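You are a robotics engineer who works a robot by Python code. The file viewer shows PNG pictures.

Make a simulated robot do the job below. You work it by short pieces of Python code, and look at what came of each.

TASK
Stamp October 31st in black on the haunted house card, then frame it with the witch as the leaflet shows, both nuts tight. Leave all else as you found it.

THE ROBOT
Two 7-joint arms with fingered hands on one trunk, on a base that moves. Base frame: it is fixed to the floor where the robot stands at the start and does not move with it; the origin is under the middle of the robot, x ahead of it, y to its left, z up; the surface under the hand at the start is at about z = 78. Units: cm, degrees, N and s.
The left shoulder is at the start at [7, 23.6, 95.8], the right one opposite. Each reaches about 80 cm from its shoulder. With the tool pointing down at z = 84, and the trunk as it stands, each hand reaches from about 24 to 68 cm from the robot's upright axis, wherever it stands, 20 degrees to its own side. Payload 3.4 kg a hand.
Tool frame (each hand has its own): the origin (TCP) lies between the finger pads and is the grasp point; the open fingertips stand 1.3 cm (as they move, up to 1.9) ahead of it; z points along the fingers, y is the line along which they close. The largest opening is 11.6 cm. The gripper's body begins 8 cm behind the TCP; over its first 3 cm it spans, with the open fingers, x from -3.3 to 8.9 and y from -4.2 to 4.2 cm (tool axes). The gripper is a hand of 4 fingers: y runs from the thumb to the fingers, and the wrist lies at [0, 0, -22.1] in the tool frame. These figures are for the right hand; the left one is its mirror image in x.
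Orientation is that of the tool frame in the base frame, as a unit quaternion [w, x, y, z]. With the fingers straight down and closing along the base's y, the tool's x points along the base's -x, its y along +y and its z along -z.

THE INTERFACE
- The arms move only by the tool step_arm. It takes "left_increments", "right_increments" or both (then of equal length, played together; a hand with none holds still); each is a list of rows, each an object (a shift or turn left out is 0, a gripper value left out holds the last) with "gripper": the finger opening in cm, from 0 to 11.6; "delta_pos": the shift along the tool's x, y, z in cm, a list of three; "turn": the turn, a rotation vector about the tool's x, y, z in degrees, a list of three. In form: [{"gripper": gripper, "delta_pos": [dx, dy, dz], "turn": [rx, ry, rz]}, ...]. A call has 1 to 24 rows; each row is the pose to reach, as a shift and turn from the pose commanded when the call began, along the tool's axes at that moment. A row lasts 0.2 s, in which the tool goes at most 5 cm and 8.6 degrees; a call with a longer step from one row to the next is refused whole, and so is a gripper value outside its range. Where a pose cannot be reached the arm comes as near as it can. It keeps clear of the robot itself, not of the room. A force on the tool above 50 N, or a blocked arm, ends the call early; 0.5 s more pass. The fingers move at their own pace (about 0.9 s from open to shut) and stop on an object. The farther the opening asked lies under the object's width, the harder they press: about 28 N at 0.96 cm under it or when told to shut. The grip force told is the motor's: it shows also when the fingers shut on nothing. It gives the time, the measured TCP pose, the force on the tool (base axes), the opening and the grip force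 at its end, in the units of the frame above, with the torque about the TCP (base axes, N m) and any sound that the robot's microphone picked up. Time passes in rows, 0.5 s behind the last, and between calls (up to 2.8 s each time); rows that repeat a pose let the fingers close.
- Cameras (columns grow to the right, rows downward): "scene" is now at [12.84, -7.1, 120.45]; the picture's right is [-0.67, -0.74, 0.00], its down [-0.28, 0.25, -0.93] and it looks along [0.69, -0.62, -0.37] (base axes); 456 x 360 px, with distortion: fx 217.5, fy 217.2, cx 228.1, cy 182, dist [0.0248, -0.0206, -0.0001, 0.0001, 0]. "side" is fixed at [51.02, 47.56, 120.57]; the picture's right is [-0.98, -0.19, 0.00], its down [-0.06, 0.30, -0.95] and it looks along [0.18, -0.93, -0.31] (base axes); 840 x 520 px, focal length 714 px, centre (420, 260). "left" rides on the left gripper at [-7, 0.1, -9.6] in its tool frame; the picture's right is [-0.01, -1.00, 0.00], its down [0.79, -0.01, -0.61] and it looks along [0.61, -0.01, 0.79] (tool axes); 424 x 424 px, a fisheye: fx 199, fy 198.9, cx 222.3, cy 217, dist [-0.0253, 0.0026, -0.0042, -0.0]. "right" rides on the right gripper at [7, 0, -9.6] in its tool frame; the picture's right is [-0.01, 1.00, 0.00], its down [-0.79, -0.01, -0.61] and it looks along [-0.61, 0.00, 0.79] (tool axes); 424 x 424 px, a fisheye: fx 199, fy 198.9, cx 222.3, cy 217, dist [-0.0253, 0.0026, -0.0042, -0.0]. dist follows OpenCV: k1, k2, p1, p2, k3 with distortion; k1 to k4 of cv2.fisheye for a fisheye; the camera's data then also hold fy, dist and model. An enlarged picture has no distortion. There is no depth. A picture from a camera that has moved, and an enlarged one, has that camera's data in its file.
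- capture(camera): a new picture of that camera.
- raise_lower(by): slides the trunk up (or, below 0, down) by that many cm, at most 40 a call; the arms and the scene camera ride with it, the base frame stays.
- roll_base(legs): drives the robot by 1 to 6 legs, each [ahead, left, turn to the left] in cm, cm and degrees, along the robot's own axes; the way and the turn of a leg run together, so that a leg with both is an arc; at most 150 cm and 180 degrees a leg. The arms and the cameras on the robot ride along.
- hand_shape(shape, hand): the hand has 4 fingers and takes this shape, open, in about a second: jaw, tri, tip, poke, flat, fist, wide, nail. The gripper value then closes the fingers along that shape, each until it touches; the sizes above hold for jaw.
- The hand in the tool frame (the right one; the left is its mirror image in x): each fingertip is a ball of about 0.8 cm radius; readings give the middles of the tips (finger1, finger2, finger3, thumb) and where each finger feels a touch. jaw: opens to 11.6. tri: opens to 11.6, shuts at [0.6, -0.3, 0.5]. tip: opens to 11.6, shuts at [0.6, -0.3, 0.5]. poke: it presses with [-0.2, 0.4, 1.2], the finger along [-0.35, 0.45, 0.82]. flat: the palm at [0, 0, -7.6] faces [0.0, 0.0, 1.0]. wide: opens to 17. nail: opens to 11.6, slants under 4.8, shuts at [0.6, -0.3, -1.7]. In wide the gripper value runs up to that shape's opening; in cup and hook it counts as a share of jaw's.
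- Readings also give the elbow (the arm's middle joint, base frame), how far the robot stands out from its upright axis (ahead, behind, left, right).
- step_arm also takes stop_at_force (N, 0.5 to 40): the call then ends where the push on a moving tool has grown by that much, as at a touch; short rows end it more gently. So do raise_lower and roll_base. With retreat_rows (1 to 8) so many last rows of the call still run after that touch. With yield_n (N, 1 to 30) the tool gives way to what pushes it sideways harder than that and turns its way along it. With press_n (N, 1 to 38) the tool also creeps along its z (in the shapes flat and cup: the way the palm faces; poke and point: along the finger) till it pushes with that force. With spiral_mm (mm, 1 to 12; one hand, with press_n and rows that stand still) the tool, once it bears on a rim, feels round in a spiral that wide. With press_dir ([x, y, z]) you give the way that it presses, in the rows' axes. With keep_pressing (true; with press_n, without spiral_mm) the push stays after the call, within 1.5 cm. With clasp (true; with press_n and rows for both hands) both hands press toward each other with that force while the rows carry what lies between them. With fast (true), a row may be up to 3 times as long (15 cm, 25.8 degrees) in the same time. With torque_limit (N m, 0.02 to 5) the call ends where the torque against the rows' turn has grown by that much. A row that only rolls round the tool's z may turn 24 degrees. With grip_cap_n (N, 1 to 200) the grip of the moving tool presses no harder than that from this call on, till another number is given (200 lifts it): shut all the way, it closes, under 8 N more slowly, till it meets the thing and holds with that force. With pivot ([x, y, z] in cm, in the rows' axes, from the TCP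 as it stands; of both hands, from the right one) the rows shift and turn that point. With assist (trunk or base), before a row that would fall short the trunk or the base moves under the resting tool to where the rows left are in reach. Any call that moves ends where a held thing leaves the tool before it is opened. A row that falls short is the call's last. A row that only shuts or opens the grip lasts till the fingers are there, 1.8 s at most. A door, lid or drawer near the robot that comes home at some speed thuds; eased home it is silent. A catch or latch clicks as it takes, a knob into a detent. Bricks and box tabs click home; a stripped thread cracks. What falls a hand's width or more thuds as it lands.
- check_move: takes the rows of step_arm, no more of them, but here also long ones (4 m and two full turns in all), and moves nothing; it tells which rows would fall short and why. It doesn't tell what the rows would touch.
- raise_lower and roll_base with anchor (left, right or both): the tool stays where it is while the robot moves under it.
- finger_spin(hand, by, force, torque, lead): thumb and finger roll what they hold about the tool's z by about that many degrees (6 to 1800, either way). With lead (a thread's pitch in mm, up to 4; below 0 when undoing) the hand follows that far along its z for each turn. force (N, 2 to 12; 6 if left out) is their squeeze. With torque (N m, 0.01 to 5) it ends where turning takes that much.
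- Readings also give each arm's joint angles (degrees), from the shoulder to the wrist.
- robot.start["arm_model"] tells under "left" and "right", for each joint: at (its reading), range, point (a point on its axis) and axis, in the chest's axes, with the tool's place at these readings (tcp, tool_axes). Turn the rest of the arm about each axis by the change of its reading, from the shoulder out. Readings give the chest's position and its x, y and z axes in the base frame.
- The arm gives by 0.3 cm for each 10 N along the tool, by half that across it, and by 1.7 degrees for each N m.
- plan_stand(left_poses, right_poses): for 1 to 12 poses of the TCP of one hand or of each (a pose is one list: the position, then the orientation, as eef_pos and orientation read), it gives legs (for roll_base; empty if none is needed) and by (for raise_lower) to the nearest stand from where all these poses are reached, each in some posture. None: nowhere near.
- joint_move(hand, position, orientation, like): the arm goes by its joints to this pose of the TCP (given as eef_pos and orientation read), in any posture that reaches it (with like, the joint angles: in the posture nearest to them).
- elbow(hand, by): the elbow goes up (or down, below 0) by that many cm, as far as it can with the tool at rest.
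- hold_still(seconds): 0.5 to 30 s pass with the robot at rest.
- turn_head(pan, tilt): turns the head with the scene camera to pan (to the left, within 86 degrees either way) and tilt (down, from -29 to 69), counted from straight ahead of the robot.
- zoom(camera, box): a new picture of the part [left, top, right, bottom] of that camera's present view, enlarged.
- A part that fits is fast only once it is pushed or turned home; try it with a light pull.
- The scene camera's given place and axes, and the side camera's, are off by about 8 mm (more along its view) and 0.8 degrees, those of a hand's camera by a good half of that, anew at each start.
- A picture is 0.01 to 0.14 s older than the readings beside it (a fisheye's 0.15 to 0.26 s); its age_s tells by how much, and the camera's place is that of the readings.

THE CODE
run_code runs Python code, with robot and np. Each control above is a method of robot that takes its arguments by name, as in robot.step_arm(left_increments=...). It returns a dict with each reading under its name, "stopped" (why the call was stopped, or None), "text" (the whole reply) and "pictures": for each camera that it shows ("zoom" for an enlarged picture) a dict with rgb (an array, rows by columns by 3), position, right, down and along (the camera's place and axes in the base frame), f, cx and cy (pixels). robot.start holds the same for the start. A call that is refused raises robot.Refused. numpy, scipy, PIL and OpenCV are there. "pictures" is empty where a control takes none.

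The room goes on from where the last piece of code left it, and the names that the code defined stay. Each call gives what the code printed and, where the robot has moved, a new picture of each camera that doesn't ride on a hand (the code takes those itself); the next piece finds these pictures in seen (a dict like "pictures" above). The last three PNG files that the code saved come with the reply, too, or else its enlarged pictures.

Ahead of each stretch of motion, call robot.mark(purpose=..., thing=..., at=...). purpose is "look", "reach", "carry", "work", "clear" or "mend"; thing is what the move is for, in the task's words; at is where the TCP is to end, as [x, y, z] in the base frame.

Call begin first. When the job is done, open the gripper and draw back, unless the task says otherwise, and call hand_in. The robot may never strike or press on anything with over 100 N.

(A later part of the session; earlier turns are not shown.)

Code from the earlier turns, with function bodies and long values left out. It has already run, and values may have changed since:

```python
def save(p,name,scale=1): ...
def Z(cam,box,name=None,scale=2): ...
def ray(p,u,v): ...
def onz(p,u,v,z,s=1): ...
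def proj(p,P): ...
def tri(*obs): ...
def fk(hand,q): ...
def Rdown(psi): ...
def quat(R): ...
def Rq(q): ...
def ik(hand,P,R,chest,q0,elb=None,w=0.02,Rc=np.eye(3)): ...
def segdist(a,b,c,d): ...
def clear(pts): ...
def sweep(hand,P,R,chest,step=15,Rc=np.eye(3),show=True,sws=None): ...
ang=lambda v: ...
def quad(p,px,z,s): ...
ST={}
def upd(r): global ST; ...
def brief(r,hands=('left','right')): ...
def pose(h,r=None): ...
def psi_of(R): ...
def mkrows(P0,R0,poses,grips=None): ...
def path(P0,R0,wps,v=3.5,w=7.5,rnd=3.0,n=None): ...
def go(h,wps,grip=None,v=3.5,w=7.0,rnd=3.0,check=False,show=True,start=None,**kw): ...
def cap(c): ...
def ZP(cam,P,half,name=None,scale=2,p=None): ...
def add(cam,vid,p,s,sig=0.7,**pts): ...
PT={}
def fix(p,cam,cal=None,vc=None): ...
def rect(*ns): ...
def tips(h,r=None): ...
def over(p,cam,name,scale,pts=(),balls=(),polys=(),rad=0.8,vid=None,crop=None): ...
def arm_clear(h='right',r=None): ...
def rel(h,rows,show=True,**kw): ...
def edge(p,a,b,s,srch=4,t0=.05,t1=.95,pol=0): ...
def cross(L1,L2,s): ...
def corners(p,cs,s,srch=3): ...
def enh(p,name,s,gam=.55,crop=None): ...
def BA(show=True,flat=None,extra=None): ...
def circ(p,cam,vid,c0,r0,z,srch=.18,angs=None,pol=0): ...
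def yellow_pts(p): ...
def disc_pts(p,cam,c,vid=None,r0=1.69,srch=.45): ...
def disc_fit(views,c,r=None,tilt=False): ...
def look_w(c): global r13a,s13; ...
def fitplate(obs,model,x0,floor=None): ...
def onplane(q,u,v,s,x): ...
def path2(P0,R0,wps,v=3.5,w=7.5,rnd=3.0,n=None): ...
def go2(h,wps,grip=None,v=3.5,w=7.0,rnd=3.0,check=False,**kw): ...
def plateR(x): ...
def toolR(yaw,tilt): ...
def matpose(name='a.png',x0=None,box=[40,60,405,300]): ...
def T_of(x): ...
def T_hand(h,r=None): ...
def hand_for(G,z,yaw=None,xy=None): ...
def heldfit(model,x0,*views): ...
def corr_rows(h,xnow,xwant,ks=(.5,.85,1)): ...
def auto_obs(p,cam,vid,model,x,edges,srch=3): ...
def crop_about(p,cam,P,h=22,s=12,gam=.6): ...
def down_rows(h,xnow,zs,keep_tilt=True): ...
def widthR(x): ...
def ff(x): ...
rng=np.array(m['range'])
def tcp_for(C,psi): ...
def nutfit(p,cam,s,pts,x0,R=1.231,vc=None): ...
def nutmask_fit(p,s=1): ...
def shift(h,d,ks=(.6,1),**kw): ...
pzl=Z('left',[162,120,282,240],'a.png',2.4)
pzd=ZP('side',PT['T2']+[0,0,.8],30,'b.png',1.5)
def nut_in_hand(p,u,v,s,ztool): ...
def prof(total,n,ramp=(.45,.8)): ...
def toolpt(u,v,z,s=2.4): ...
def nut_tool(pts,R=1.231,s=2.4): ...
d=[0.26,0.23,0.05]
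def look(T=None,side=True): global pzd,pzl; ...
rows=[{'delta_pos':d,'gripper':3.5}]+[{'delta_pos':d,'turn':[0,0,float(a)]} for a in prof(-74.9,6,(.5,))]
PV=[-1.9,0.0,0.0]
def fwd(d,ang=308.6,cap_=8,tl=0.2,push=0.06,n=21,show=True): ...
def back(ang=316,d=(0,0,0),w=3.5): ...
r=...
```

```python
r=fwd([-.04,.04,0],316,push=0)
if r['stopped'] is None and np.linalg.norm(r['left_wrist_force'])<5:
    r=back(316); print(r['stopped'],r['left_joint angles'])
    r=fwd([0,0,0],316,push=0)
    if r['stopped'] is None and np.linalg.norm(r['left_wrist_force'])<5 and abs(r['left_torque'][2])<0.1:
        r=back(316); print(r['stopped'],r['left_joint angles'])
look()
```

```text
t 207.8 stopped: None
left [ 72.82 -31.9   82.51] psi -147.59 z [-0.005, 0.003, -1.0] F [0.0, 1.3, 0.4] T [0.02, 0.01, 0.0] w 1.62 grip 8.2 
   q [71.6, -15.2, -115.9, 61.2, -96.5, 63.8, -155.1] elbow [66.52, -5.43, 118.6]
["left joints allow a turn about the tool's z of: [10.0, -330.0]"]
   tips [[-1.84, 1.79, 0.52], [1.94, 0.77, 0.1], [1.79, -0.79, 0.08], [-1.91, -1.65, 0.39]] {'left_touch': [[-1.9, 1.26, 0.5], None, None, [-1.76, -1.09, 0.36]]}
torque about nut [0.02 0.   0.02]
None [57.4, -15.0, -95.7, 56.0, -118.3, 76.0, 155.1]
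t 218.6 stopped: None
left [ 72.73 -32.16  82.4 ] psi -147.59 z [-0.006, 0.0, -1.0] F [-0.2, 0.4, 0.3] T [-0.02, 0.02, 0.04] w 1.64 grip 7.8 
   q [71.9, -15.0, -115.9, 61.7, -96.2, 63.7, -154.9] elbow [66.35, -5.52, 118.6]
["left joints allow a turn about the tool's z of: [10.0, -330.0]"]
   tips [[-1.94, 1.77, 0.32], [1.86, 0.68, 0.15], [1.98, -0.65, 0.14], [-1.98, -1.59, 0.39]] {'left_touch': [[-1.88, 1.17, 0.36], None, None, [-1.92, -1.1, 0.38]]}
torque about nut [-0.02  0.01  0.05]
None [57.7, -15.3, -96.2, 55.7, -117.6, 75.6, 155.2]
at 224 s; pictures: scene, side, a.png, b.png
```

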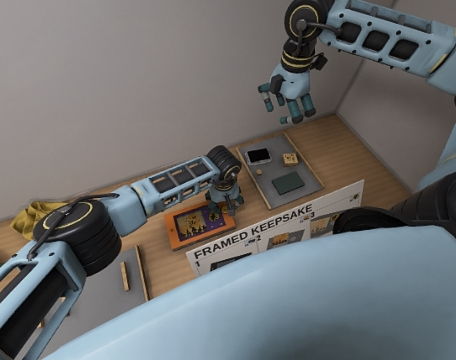

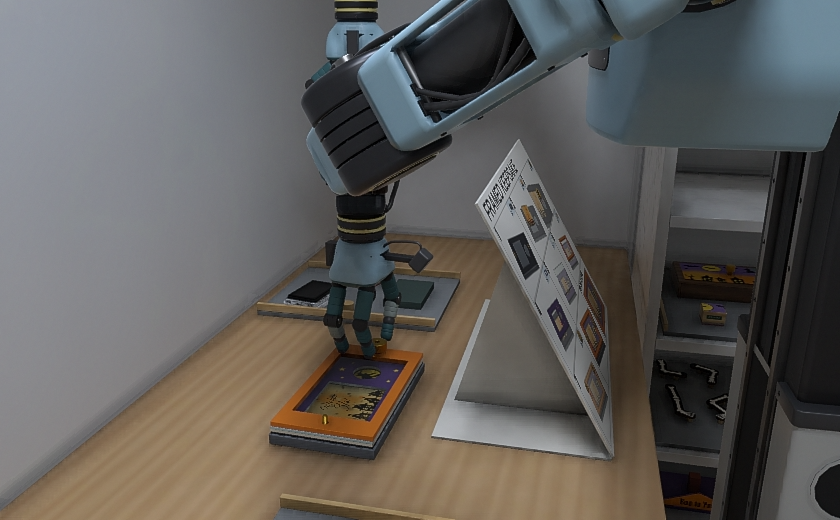

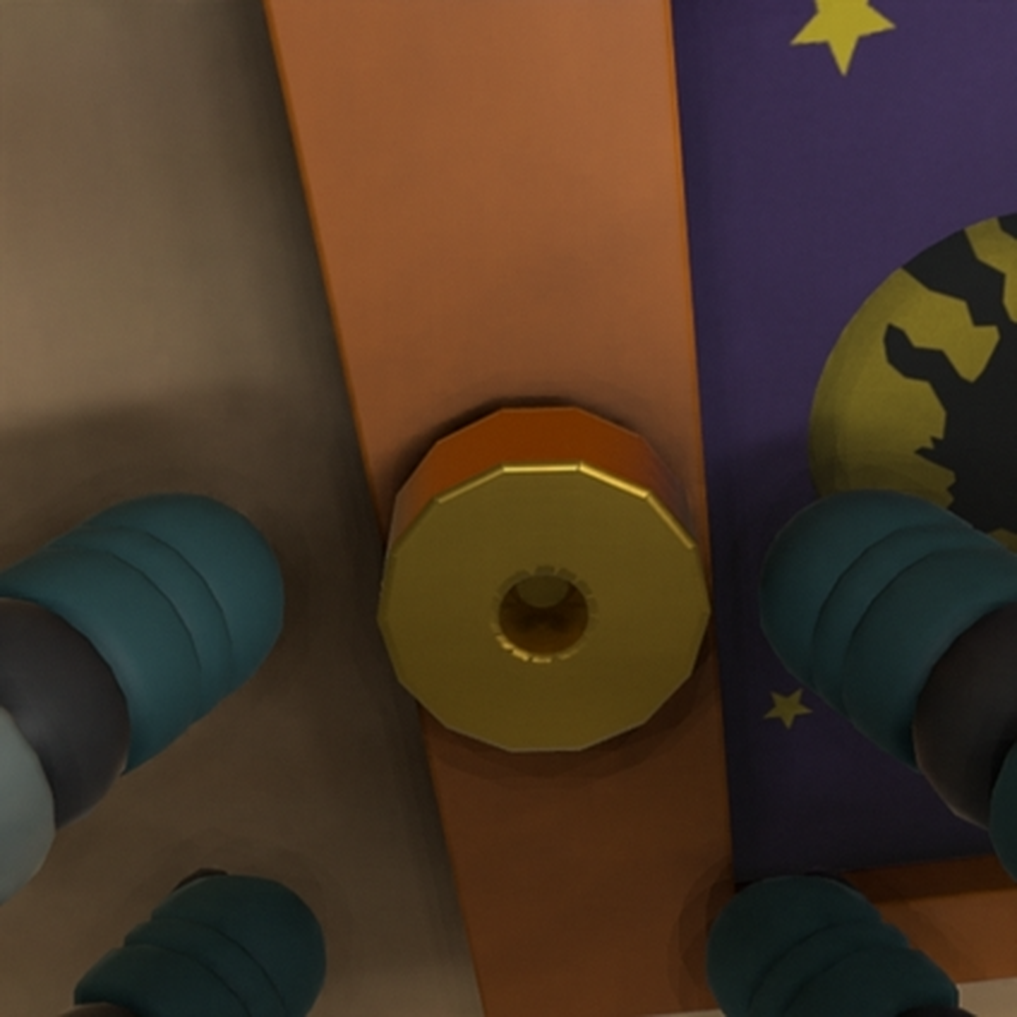

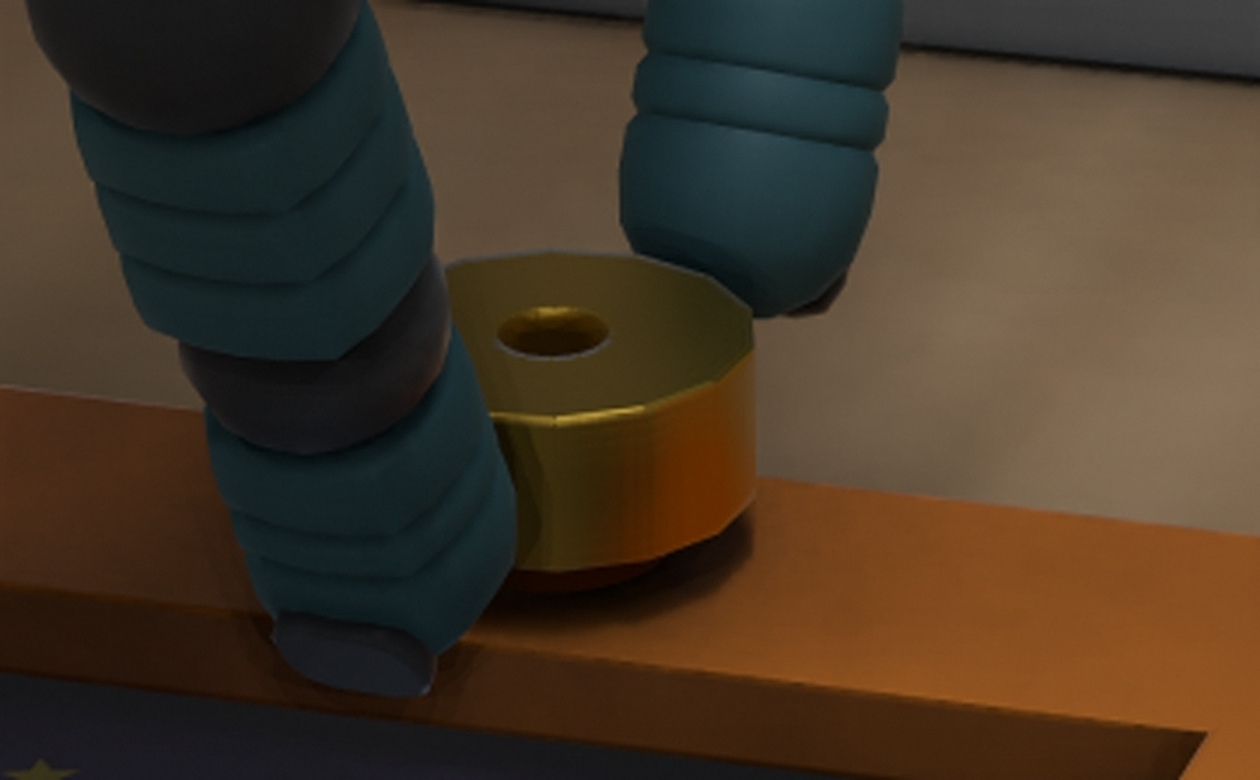

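```python
def snug(d,ang=180,cap_=26,tl=0.15,step=8.4,close=True):
    d=[float(x) for x in d]
    rows=[{'delta_pos':d},{'delta_pos':d,'gripper':0.8}] if close else []
    n=int(np.ceil(ang/step))
    for a in np.linspace(0,ang,n+1)[1:]:
        rows.append({'delta_pos':[d[0],d[1],d[2]+float(0.05*a/360)],'turn':[0,0,float(a)]})
    r=rel('left',rows,pivot=PV,grip_cap_n=cap_,torque_limit=tl)
    P,R=pose('left'); F=np.array(r['left_wrist_force']); T=np.array(r['left_torque'])
    print('torque about nut',(T-np.cross(R@np.array([PV[0],PV[1],.45])/100,F)).round(3))
    return r
r=snug([-.05,-.18,0.08],180)
look()
```

```text
t 229.4 stopped: None
left [ 69.24 -32.71  82.24] psi -12.05 z [-0.004, 0.0, -1.0] F [3.6, -3.0, 1.6] T [0.01, 0.0, 0.02] w 1.74 grip 25.7 
   q [67.8, -13.2, -111.7, 68.5, -105.4, 67.6, -12.6] elbow [66.05, -4.9, 116.71]
["left joints allow a turn about the tool's z of: [160.0, -200.0]"]
   tips [[-1.89, 1.71, 0.38], [1.96, 0.48, 0.03], [1.89, -0.58, -0.07], [-1.91, -1.62, 0.41]] {'left_touch': [[-1.9, 1.01, 0.4], None, None, [-1.9, -1.17, 0.46]]}
torque about nut [0.03 0.05 0.06]
at 229 s; pictures: scene, side, a.png, b.png
```

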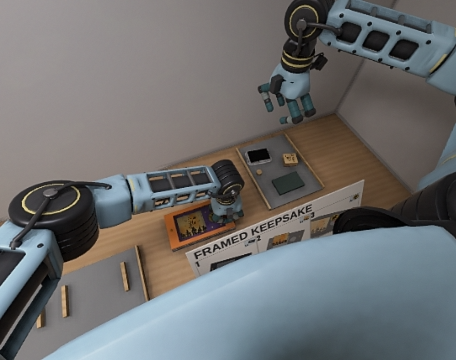

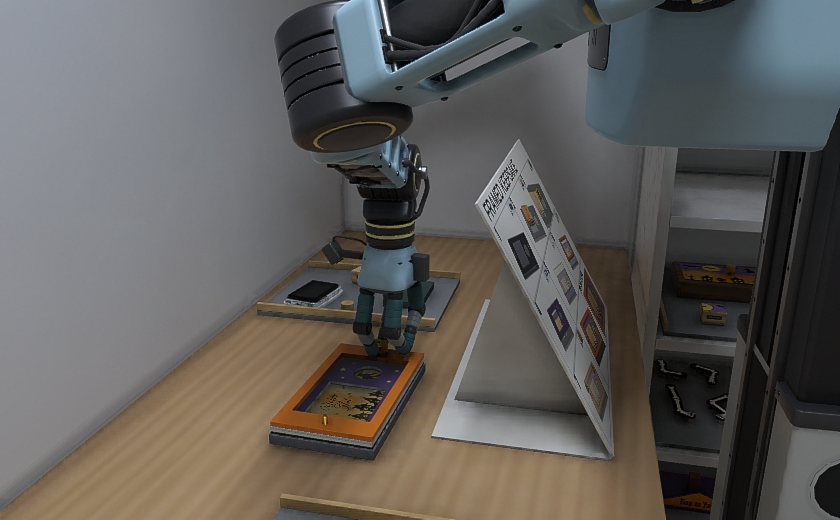

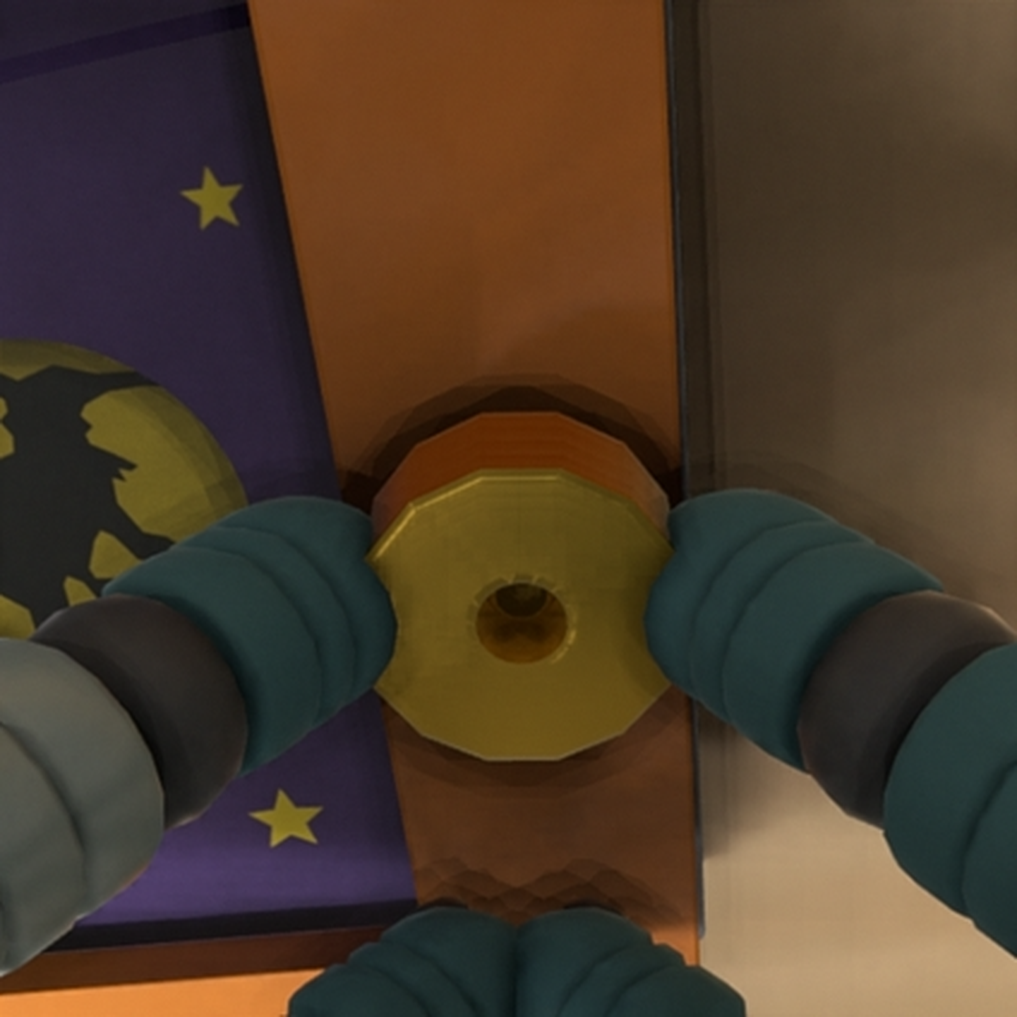

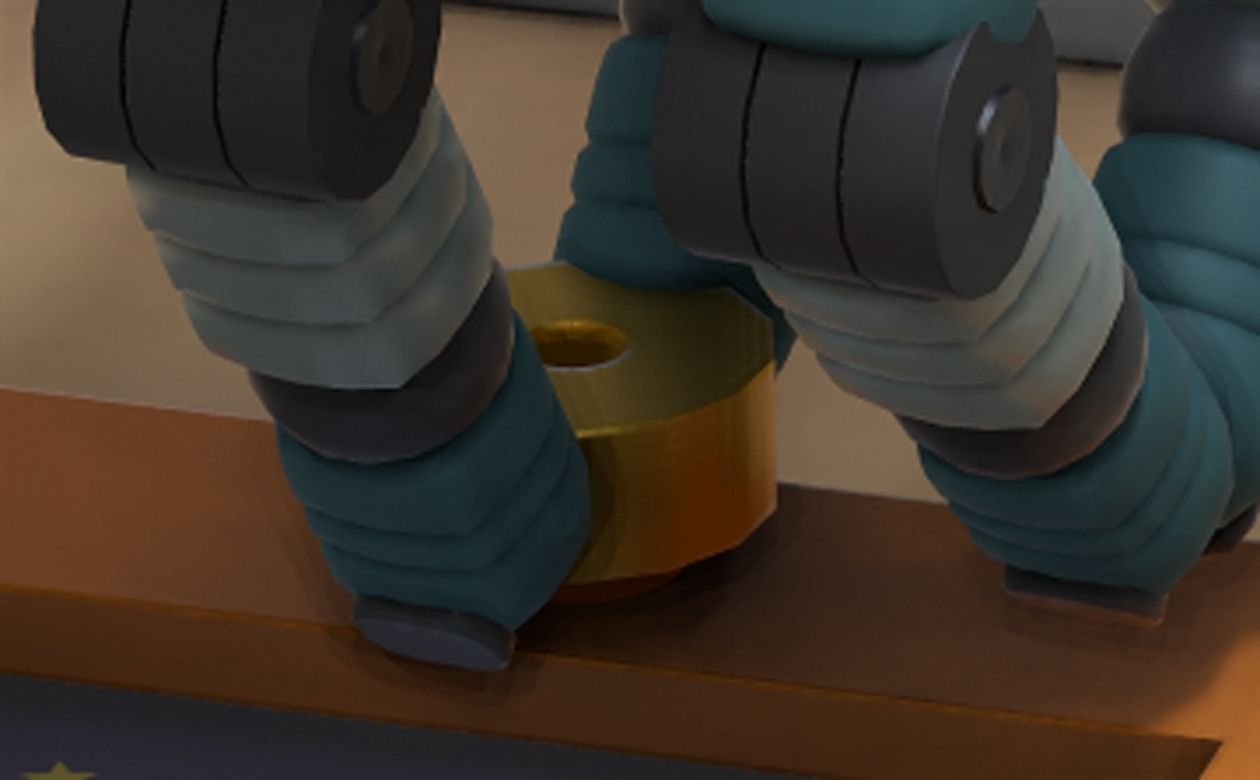

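```python
P,R=pose('left'); dd=R.T@np.array([.08,-.06,0.02])
r=snug(dd,135,close=False,step=6.5,tl=0.15)
look()
```

```text
t 233.3 stopped: stopped in row 16 (left hand): the torque grew by the amount asked; the commanded pose is now the measured one
left [ 71.71 -31.23  82.25] psi -109.95 z [-0.009, 0.006, -1.0] F [-0.4, -3.2, 0.0] T [0.0, -0.02, 0.11] w 1.74 grip 25.5 
   q [72.0, -12.8, -115.6, 66.2, -98.4, 64.1, -114.7] elbow [66.68, -4.46, 118.22]
["left joints allow a turn about the tool's z of: [50.0, -290.0]", 'stopped in row 16 (left hand): the torque grew by the amount asked; the commanded pose is now the measured one']
   tips [[-1.89, 1.71, 0.38], [1.96, 0.48, 0.03], [1.89, -0.58, -0.07], [-2.04, -1.63, 0.38]] {'left_touch': [[-1.79, 1.18, 0.37], None, None, [-1.95, -1.1, 0.45]]}
torque about nut [ 0.01 -0.02  0.1 ]
at 233 s; pictures: scene, side, a.png, b.png
```

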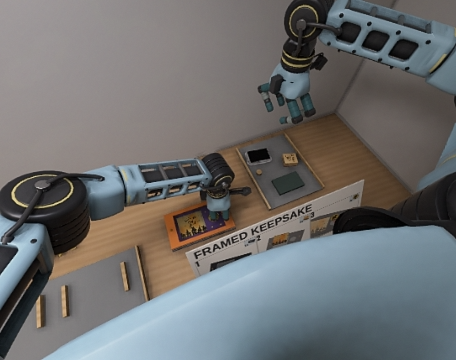

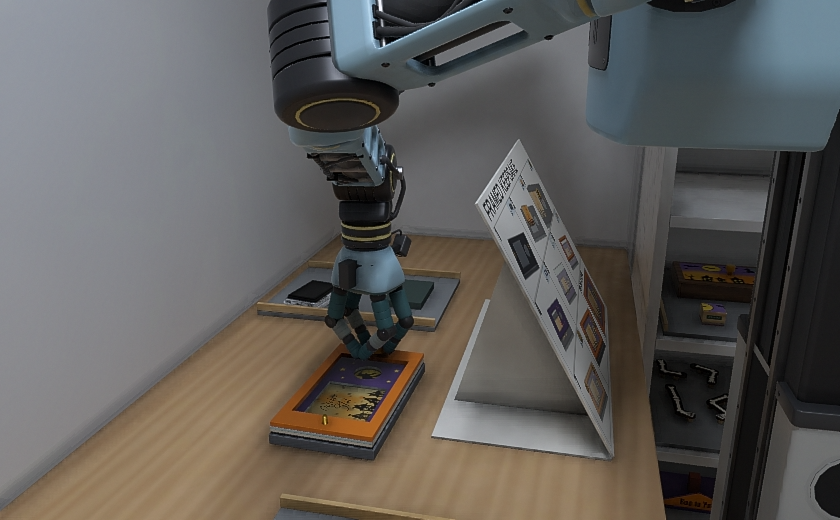

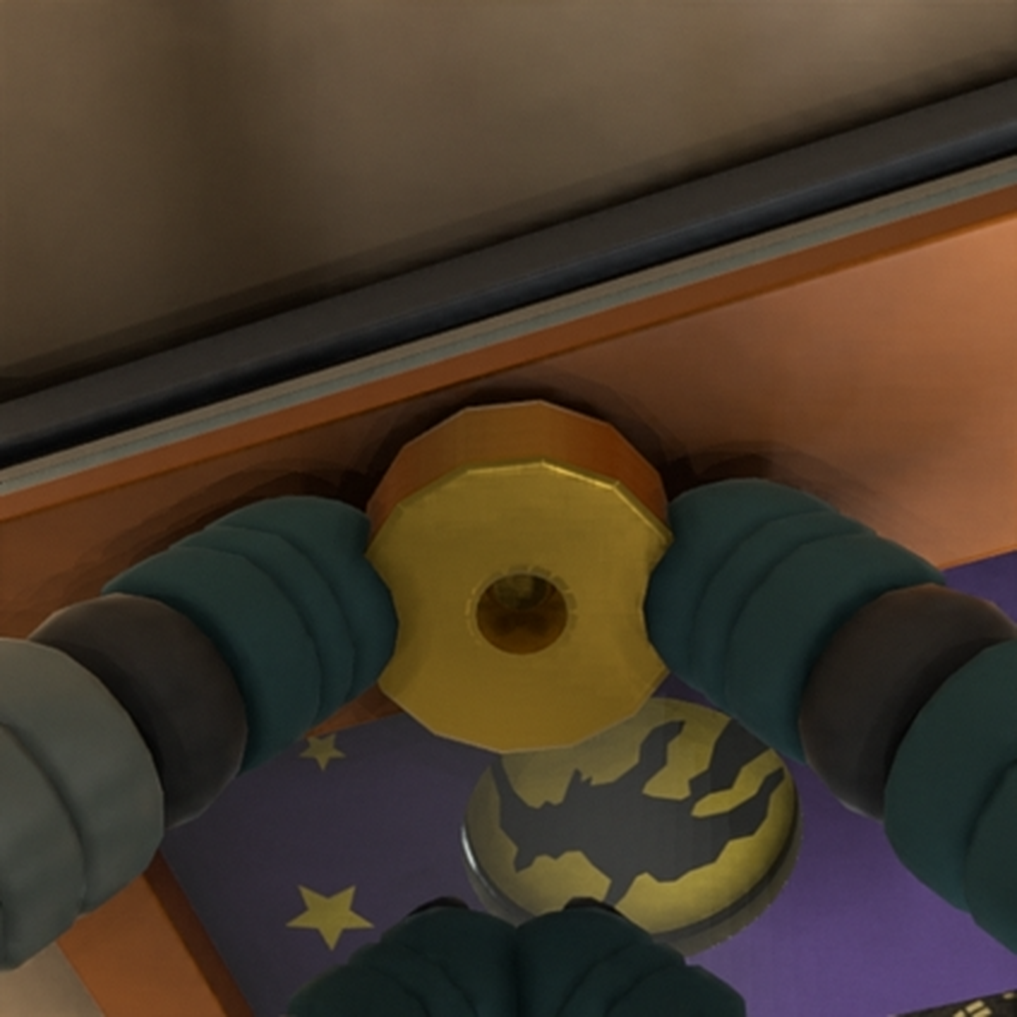

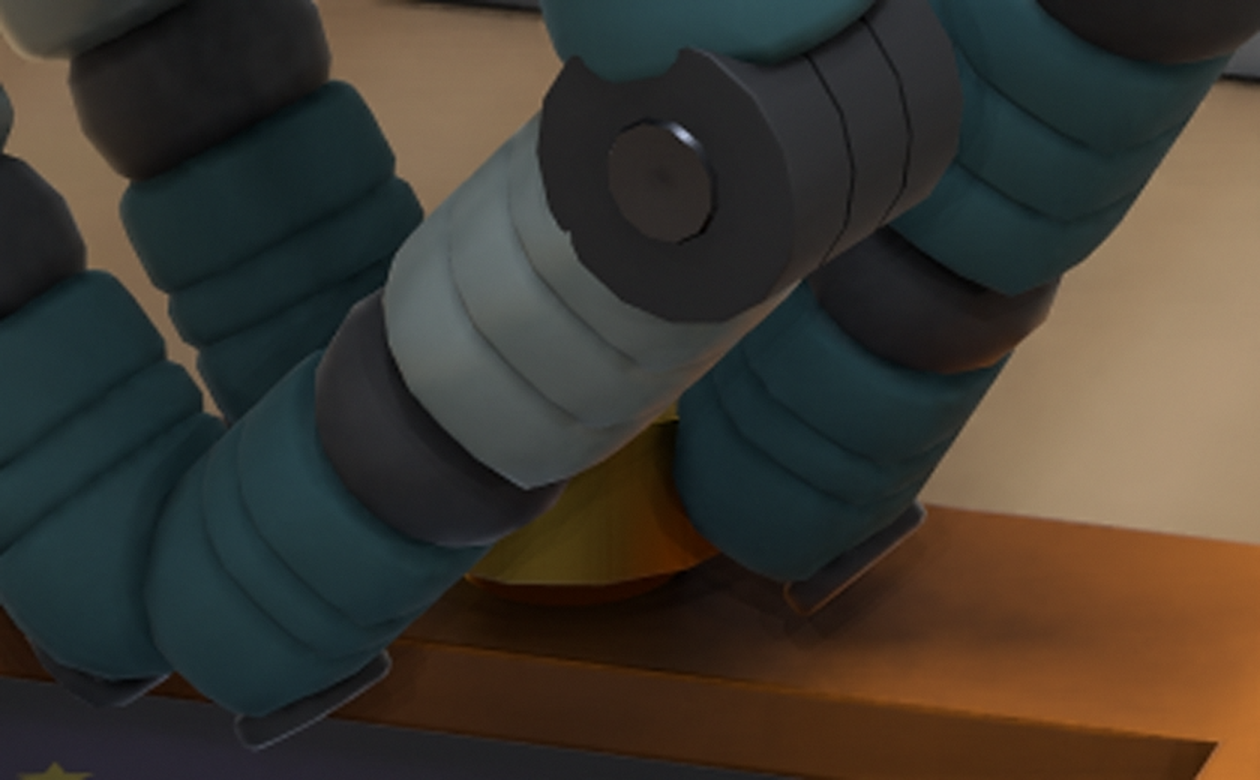

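```python
p_before=Z('side',[260,330,440,470],'c.png',1.3)
P,R=pose('left'); dd=R.T@np.array([0,-.05,0.0])
r=snug(dd,30,close=False,step=3,tl=0.17,cap_=40)
look(side=False)
p_after=Z('side',[260,330,440,470],'b.png',1.3)
```

```text
t 236.0 stopped: stopped in row 6 (left hand): the torque grew by the amount asked; the commanded pose is now the measured one
left [ 72.18 -31.51  82.25] psi -124.87 z [-0.006, 0.008, -1.0] F [-0.2, -2.1, 0.5] T [-0.01, -0.04, 0.22] w 1.69 grip 26.7 
   q [72.0, -13.8, -115.9, 64.3, -97.5, 64.0, -130.5] elbow [66.75, -5.04, 118.58]
["left joints allow a turn about the tool's z of: [40.0, -310.0]", 'stopped in row 6 (left hand): the torque grew by the amount asked; the commanded pose is now the measured one']
   tips [[-1.89, 1.71, 0.38], [1.96, 0.48, 0.03], [1.89, -0.58, -0.07], [-1.89, -1.6, 0.33]] {'left_touch': [[-1.95, 1.24, 0.36], None, None, [-1.82, -1.19, 0.4]]}
torque about nut [ 0.01 -0.05  0.2 ]
at 236 s; pictures: scene, side, c.png, a.png, b.png
```

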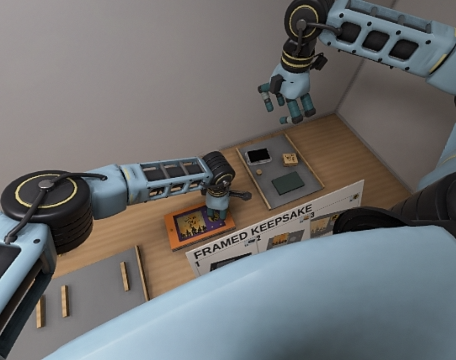

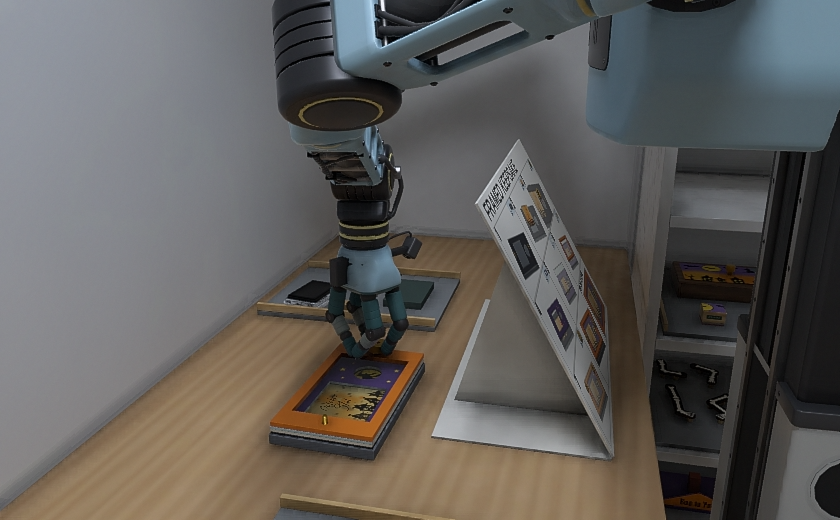

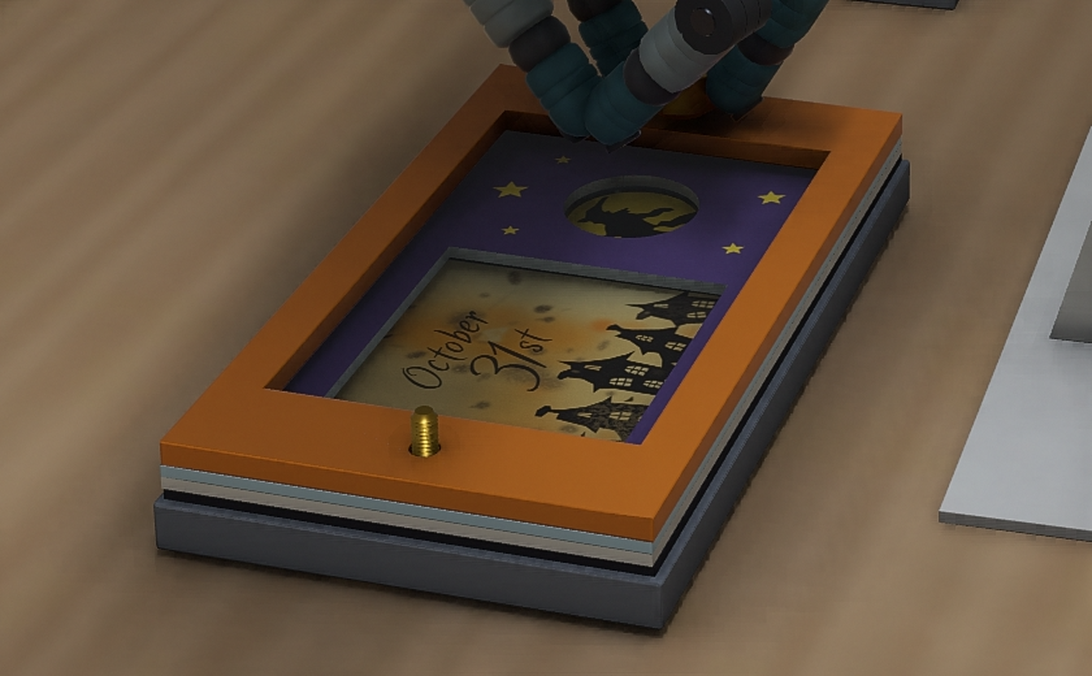

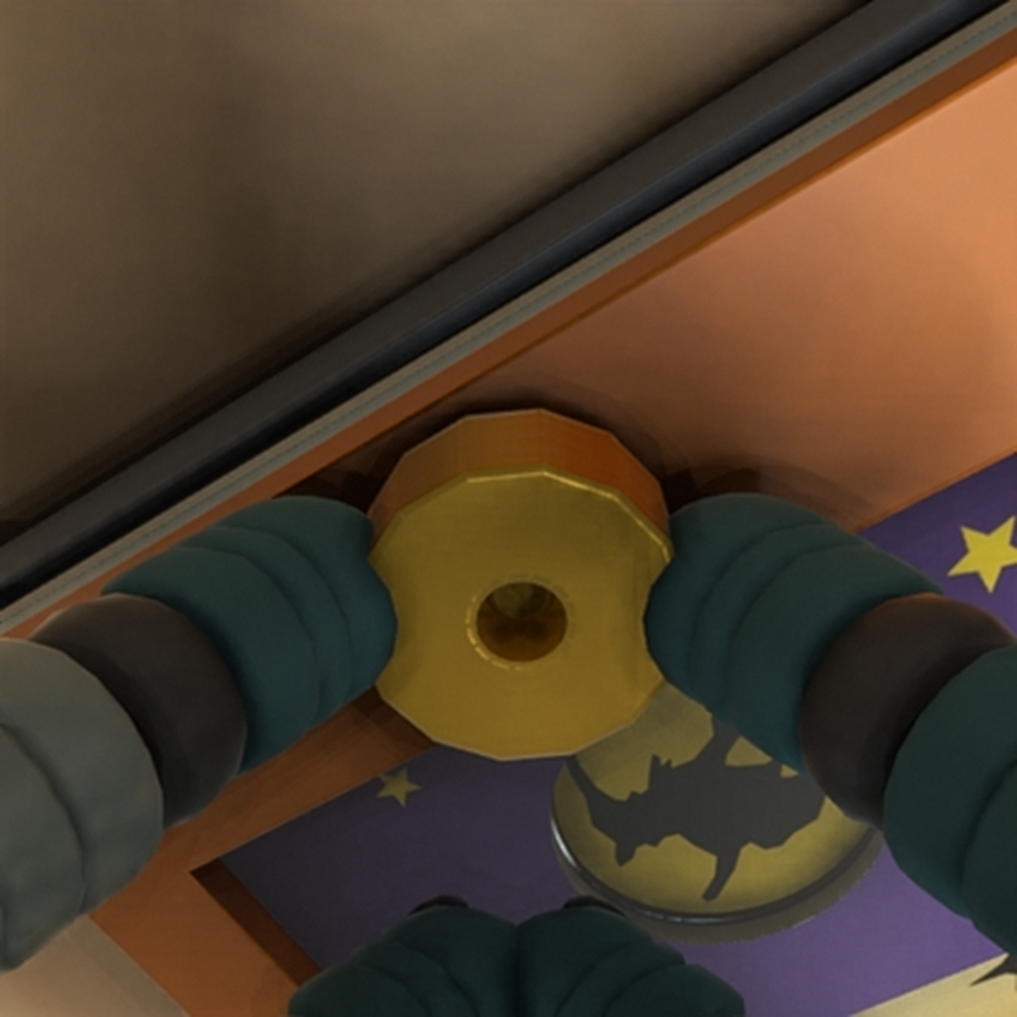

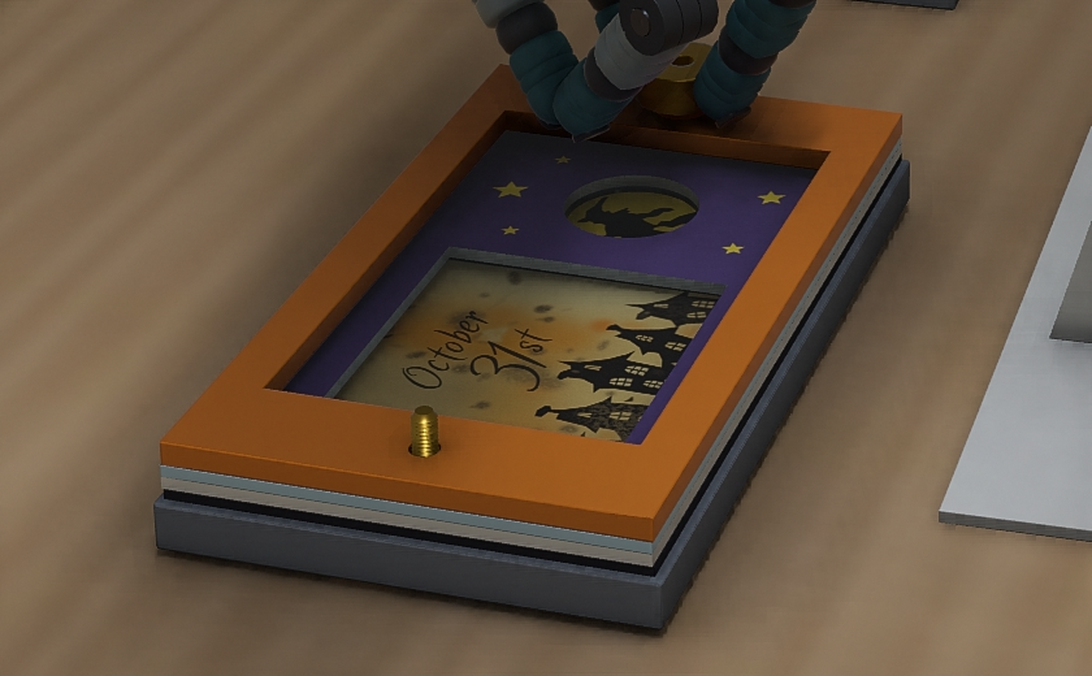

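```python
rows=[{'turn':[0,0,a]} for a in (2.,4.,6.,8.,8.,8.)]
r=rel('left',rows,pivot=PV,torque_limit=0.2)
P,R=pose('left'); F=np.array(r.get('left_mean force',r['left_wrist_force'])); T=np.array(r['left_torque'])
print(F,'torque about nut',(T-np.cross(R@np.array([PV[0],PV[1],.45])/100,F)).round(3))
look(side=False)
p_after=Z('side',[260,330,440,470],'b.png',1.3)
```

```text
t 237.7 stopped: None
left [ 72.36 -31.86  82.34] psi -132.82 z [-0.008, 0.008, -1.0] F [-0.7, -0.6, 0.6] T [0.03, -0.01, 0.32] w 1.69 grip 26.7 
   q [71.8, -14.3, -115.8, 63.0, -96.9, 63.9, -139.4] elbow [66.81, -5.01, 118.54]
["left joints allow a turn about the tool's z of: [30.0, -320.0]"]
   tips [[-1.89, 1.71, 0.38], [1.96, 0.48, 0.03], [1.89, -0.58, -0.07], [-1.93, -1.71, 0.43]] {'left_touch': [[-1.87, 1.29, 0.42], None, None, [-1.79, -1.2, 0.46]]}
[-1.38 -0.22 -0.33] torque about nut [ 0.03 -0.01  0.34]
at 238 s; pictures: scene, side, a.png, b.png
```

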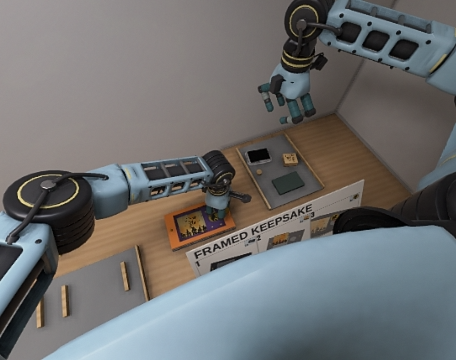

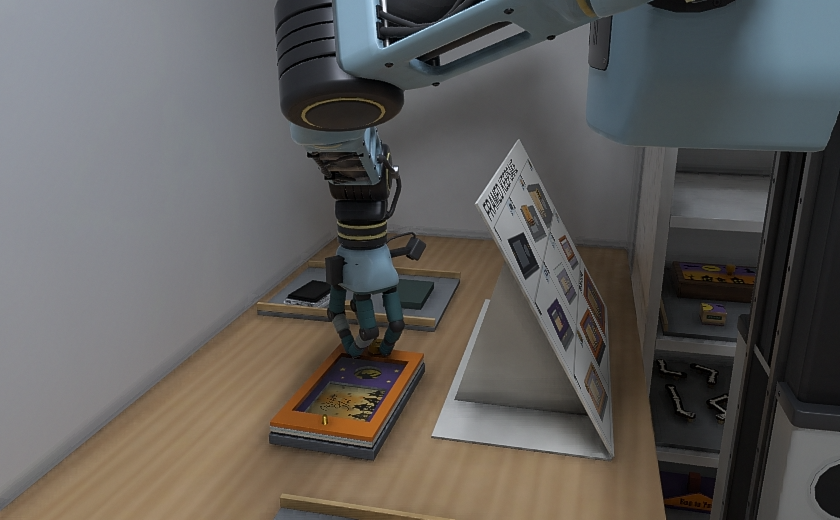

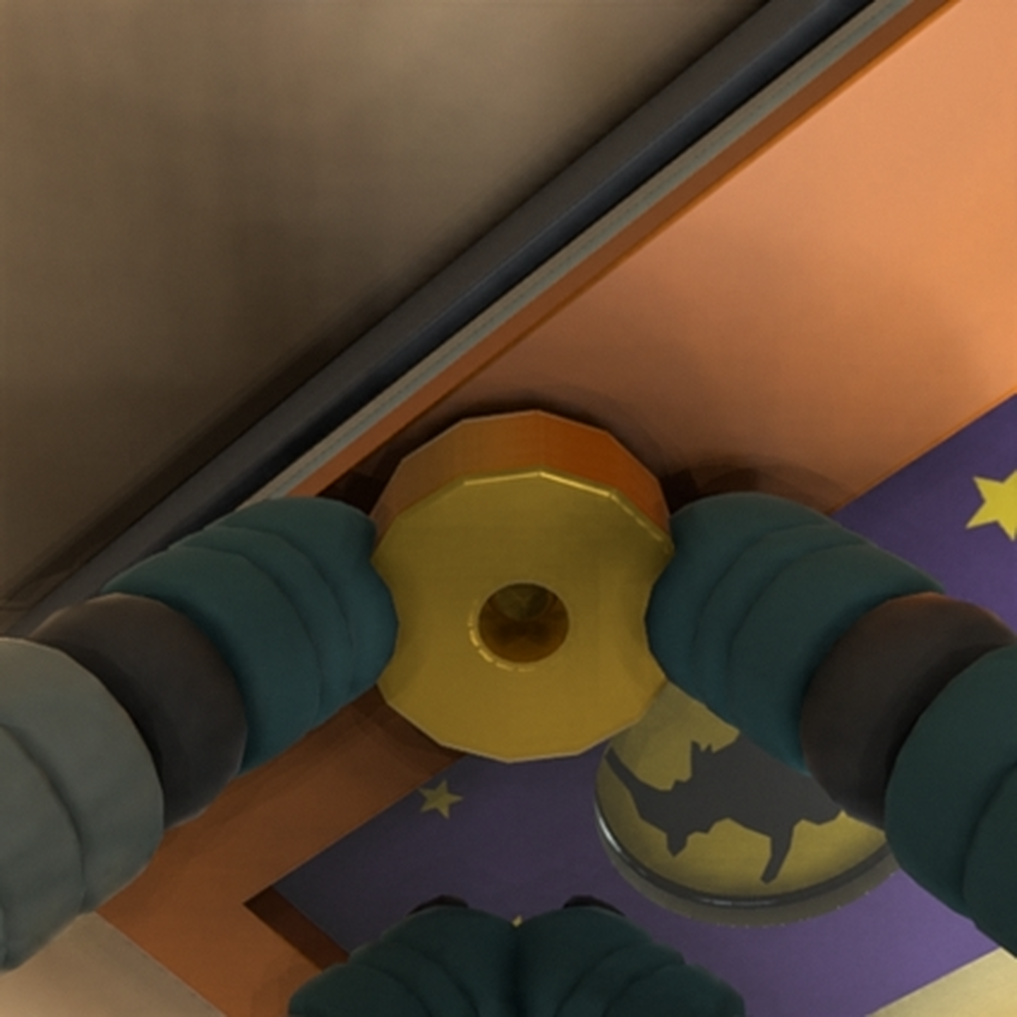

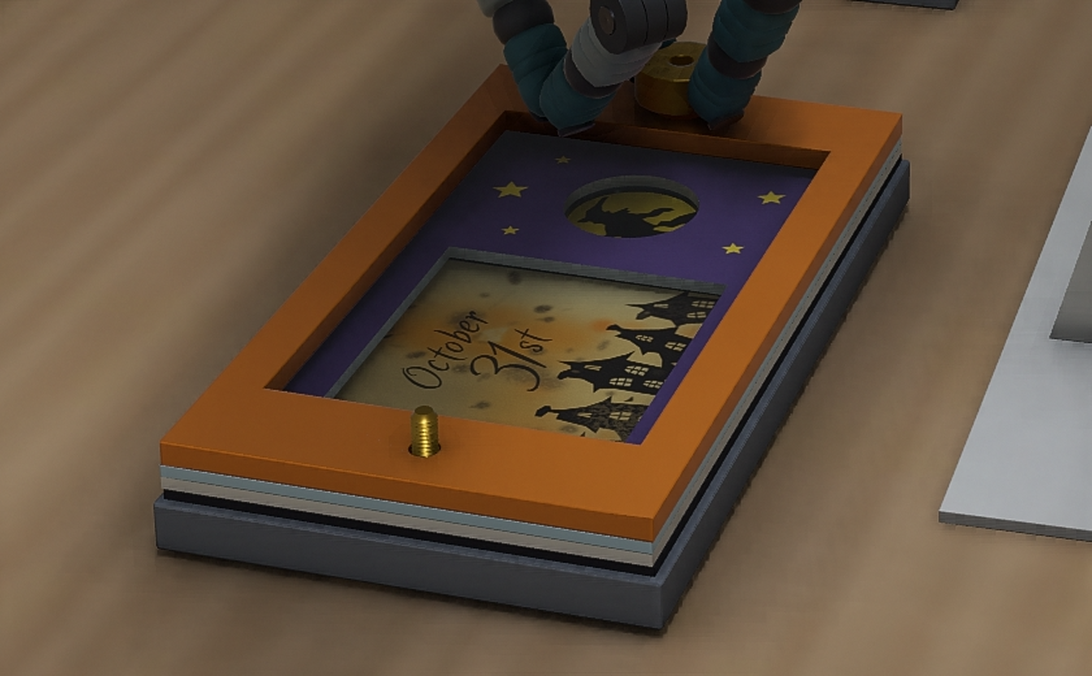

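```python
ch0=np.array(ST['chest position']); print(ch0, ST['right_elbow'])
for d in ((0,0,0),(0,0,5),(-4,0,3),(-6,3,0),(-6,3,3),(-8,4,0)):
    out=[]
    for psi in (135,180):
        for dz in (0,4):
            Pq,Rq_=tcp_for([49.1,1.9,79.9+dz],psi)
            res=sweep('left',Pq,Rq_,ch0+d,sws=[50,80],show=False)
            sw,q,e,pts=max(res,key=lambda a:np.min(np.minimum(a[1]-rng[:,0],rng[:,1]-a[1])[:6])-50*a[2])
            out.append('psi%d+%d %s e%.1f'%(psi,dz,q.round().astype(int).tolist(),e))
    print(d,'\n   '+'\n   '.join(out))
```

```text
[ 35.48 -19.27 127.62] [52.29, -68.41, 127.8]
(0, 0, 0) 
   psi135+0 [72, 49, -146, 137, -158, 61, 159] e0.0
   psi135+4 [77, 52, -146, 143, -153, 64, 156] e0.9
   psi180+0 [69, 57, -142, 137, -157, 61, -164] e0.0
   psi180+4 [77, 59, -145, 143, -153, 63, -165] e0.9
(0, 0, 5) 
   psi135+0 [64, 45, -143, 126, -160, 57, 160] e0.0
   psi135+4 [70, 48, -146, 135, -158, 60, 160] e0.0
   psi180+0 [58, 53, -137, 126, -160, 57, -164] e0.0
   psi180+4 [67, 56, -141, 135, -158, 60, -164] e0.0
(-4, 0, 3) 
   psi135+0 [65, 51, -135, 127, -151, 58, 148] e0.0
   psi135+4 [73, 54, -138, 136, -148, 61, 147] e0.0
   psi180+0 [65, 55, -135, 127, -151, 56, -171] e0.0
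   psi180+4 [75, 58, -139, 135, -148, 59, -171] e0.0
(-6, 3, 0) 
   psi135+0 [74, 44, -137, 130, -143, 60, 152] e0.0
   psi135+4 [81, 47, -137, 138, -138, 63, 151] e0.0
   psi180+0 [72, 49, -134, 130, -143, 60, -168] e0.0
   psi180+4 [80, 52, -136, 138, -138, 63, -169] e0.0
(-6, 3, 3) 
   psi135+0 [69, 42, -136, 124, -145, 57, 152] e0.0
   psi135+4 [76, 45, -137, 132, -142, 60, 152] e0.0
   psi180+0 [67, 47, -133, 124, -145, 57, -168] e0.0
   psi180+4 [74, 50, -135, 132, -142, 60, -169] e0.0
(-8, 4, 0) 
   psi135+0 [74, 42, -133, 127, -138, 59, 149] e0.0
   psi135+4 [81, 45, -133, 135, -134, 63, 149] e0.0
   psi180+0 [73, 47, -132, 127, -138, 59, -171] e0.0
   psi180+4 [80, 49, -132, 135, -134, 63, -171] e0.0
at 238 s; pictures: none, as the robot has not moved
```

```python
robot.mark(purpose='clear',thing='first brass nut',at=[72.4,-31.9,87.8])
r=rel('left',[{'gripper':3.7}],show=False)
r=upd(robot.raise_lower(by=5.5)); brief(r,['left'])
P0,R0=pose('left')
Ph,Rh=tcp_for([49.11,1.89,82.7],-150); Pg,_=tcp_for([49.11,1.89,79.9],-150)
wps=[(np.array([70,-13,87.]),Rdown(-138)),(np.array([55,1.5,85.5]),Rdown(-148)),(Ph,Rh)]
go2('left',wps+[(Pg,Rh)],v=4.2,w=8,rnd=4,check=True)
pzd=Z('side',[260,330,440,470],'b.png',1.3)
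```

```text
t 240.3 stopped: None
left [ 72.31 -31.71  87.88] psi -133.33 z [-0.011, 0.004, -1.0] F [1.0, -0.1, 0.8] T [-0.02, 0.0, -0.03] w 3.76 grip 0.1 
   q [72.1, -14.1, -115.8, 63.5, -96.8, 63.9, -139.8] elbow [66.64, -5.34, 124.04]
14 every row is in reach
left fingertips at the last pose, as now bent (base frame): [[50.7, -0.3, 79.8], [53.9, 1.6, 79.8], [51.3, 6.1, 79.9], [48.0, 4.3, 79.8]]
at 240 s; pictures: scene, side, b.png
```

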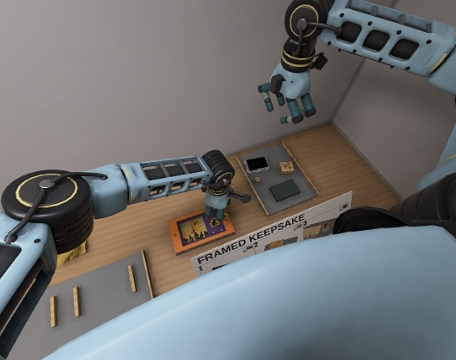

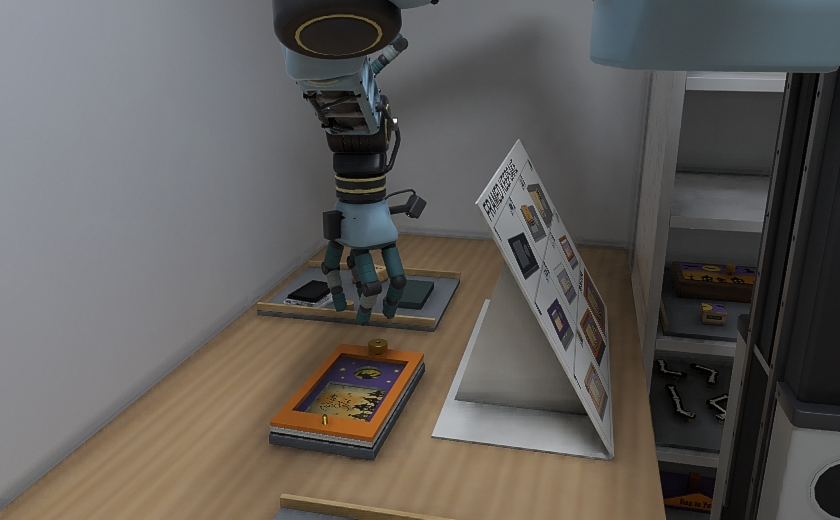

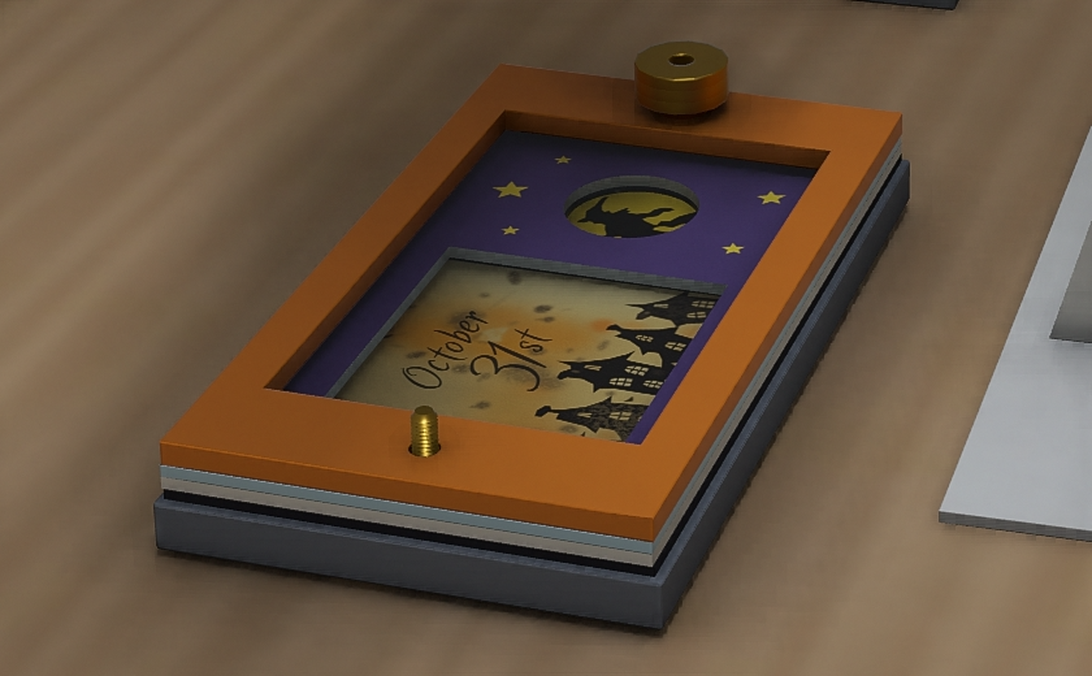

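```python
robot.mark(purpose='reach',thing='second brass nut',at=[float(v) for v in Pg])
r=go2('left',wps,v=4.2,w=8,rnd=4)
pl=cap('left'); save(pl,'c.png',2.2)
look(side=False)
pzs=ZP('scene',[72,-24,81.5],36,'b.png',2.5); pzd=ZP('side',PT['T1']+[0,0,.8],34)
```

```text
t 243.9 stopped: None
left [50.95  2.91 83.26] psi -150.09 z [0.004, 0.001, -1.0] F [-0.1, -1.0, -0.3] T [0.02, 0.01, 0.03] w 3.76 grip 0.0 
   q [53.2, 62.9, -129.1, 131.6, -161.1, 59.6, -142.0] elbow [53.02, 27.55, 123.1]
["left joints allow a turn about the tool's z of: [40.0, -340.0]"]
   tips [[-1.98, 2.73, 0.43], [1.83, 2.57, 0.48], [1.94, -2.62, 0.5], [-1.89, -2.78, 0.42]] {}
at 244 s; pictures: scene, side, c.png, a.png, b.png
```

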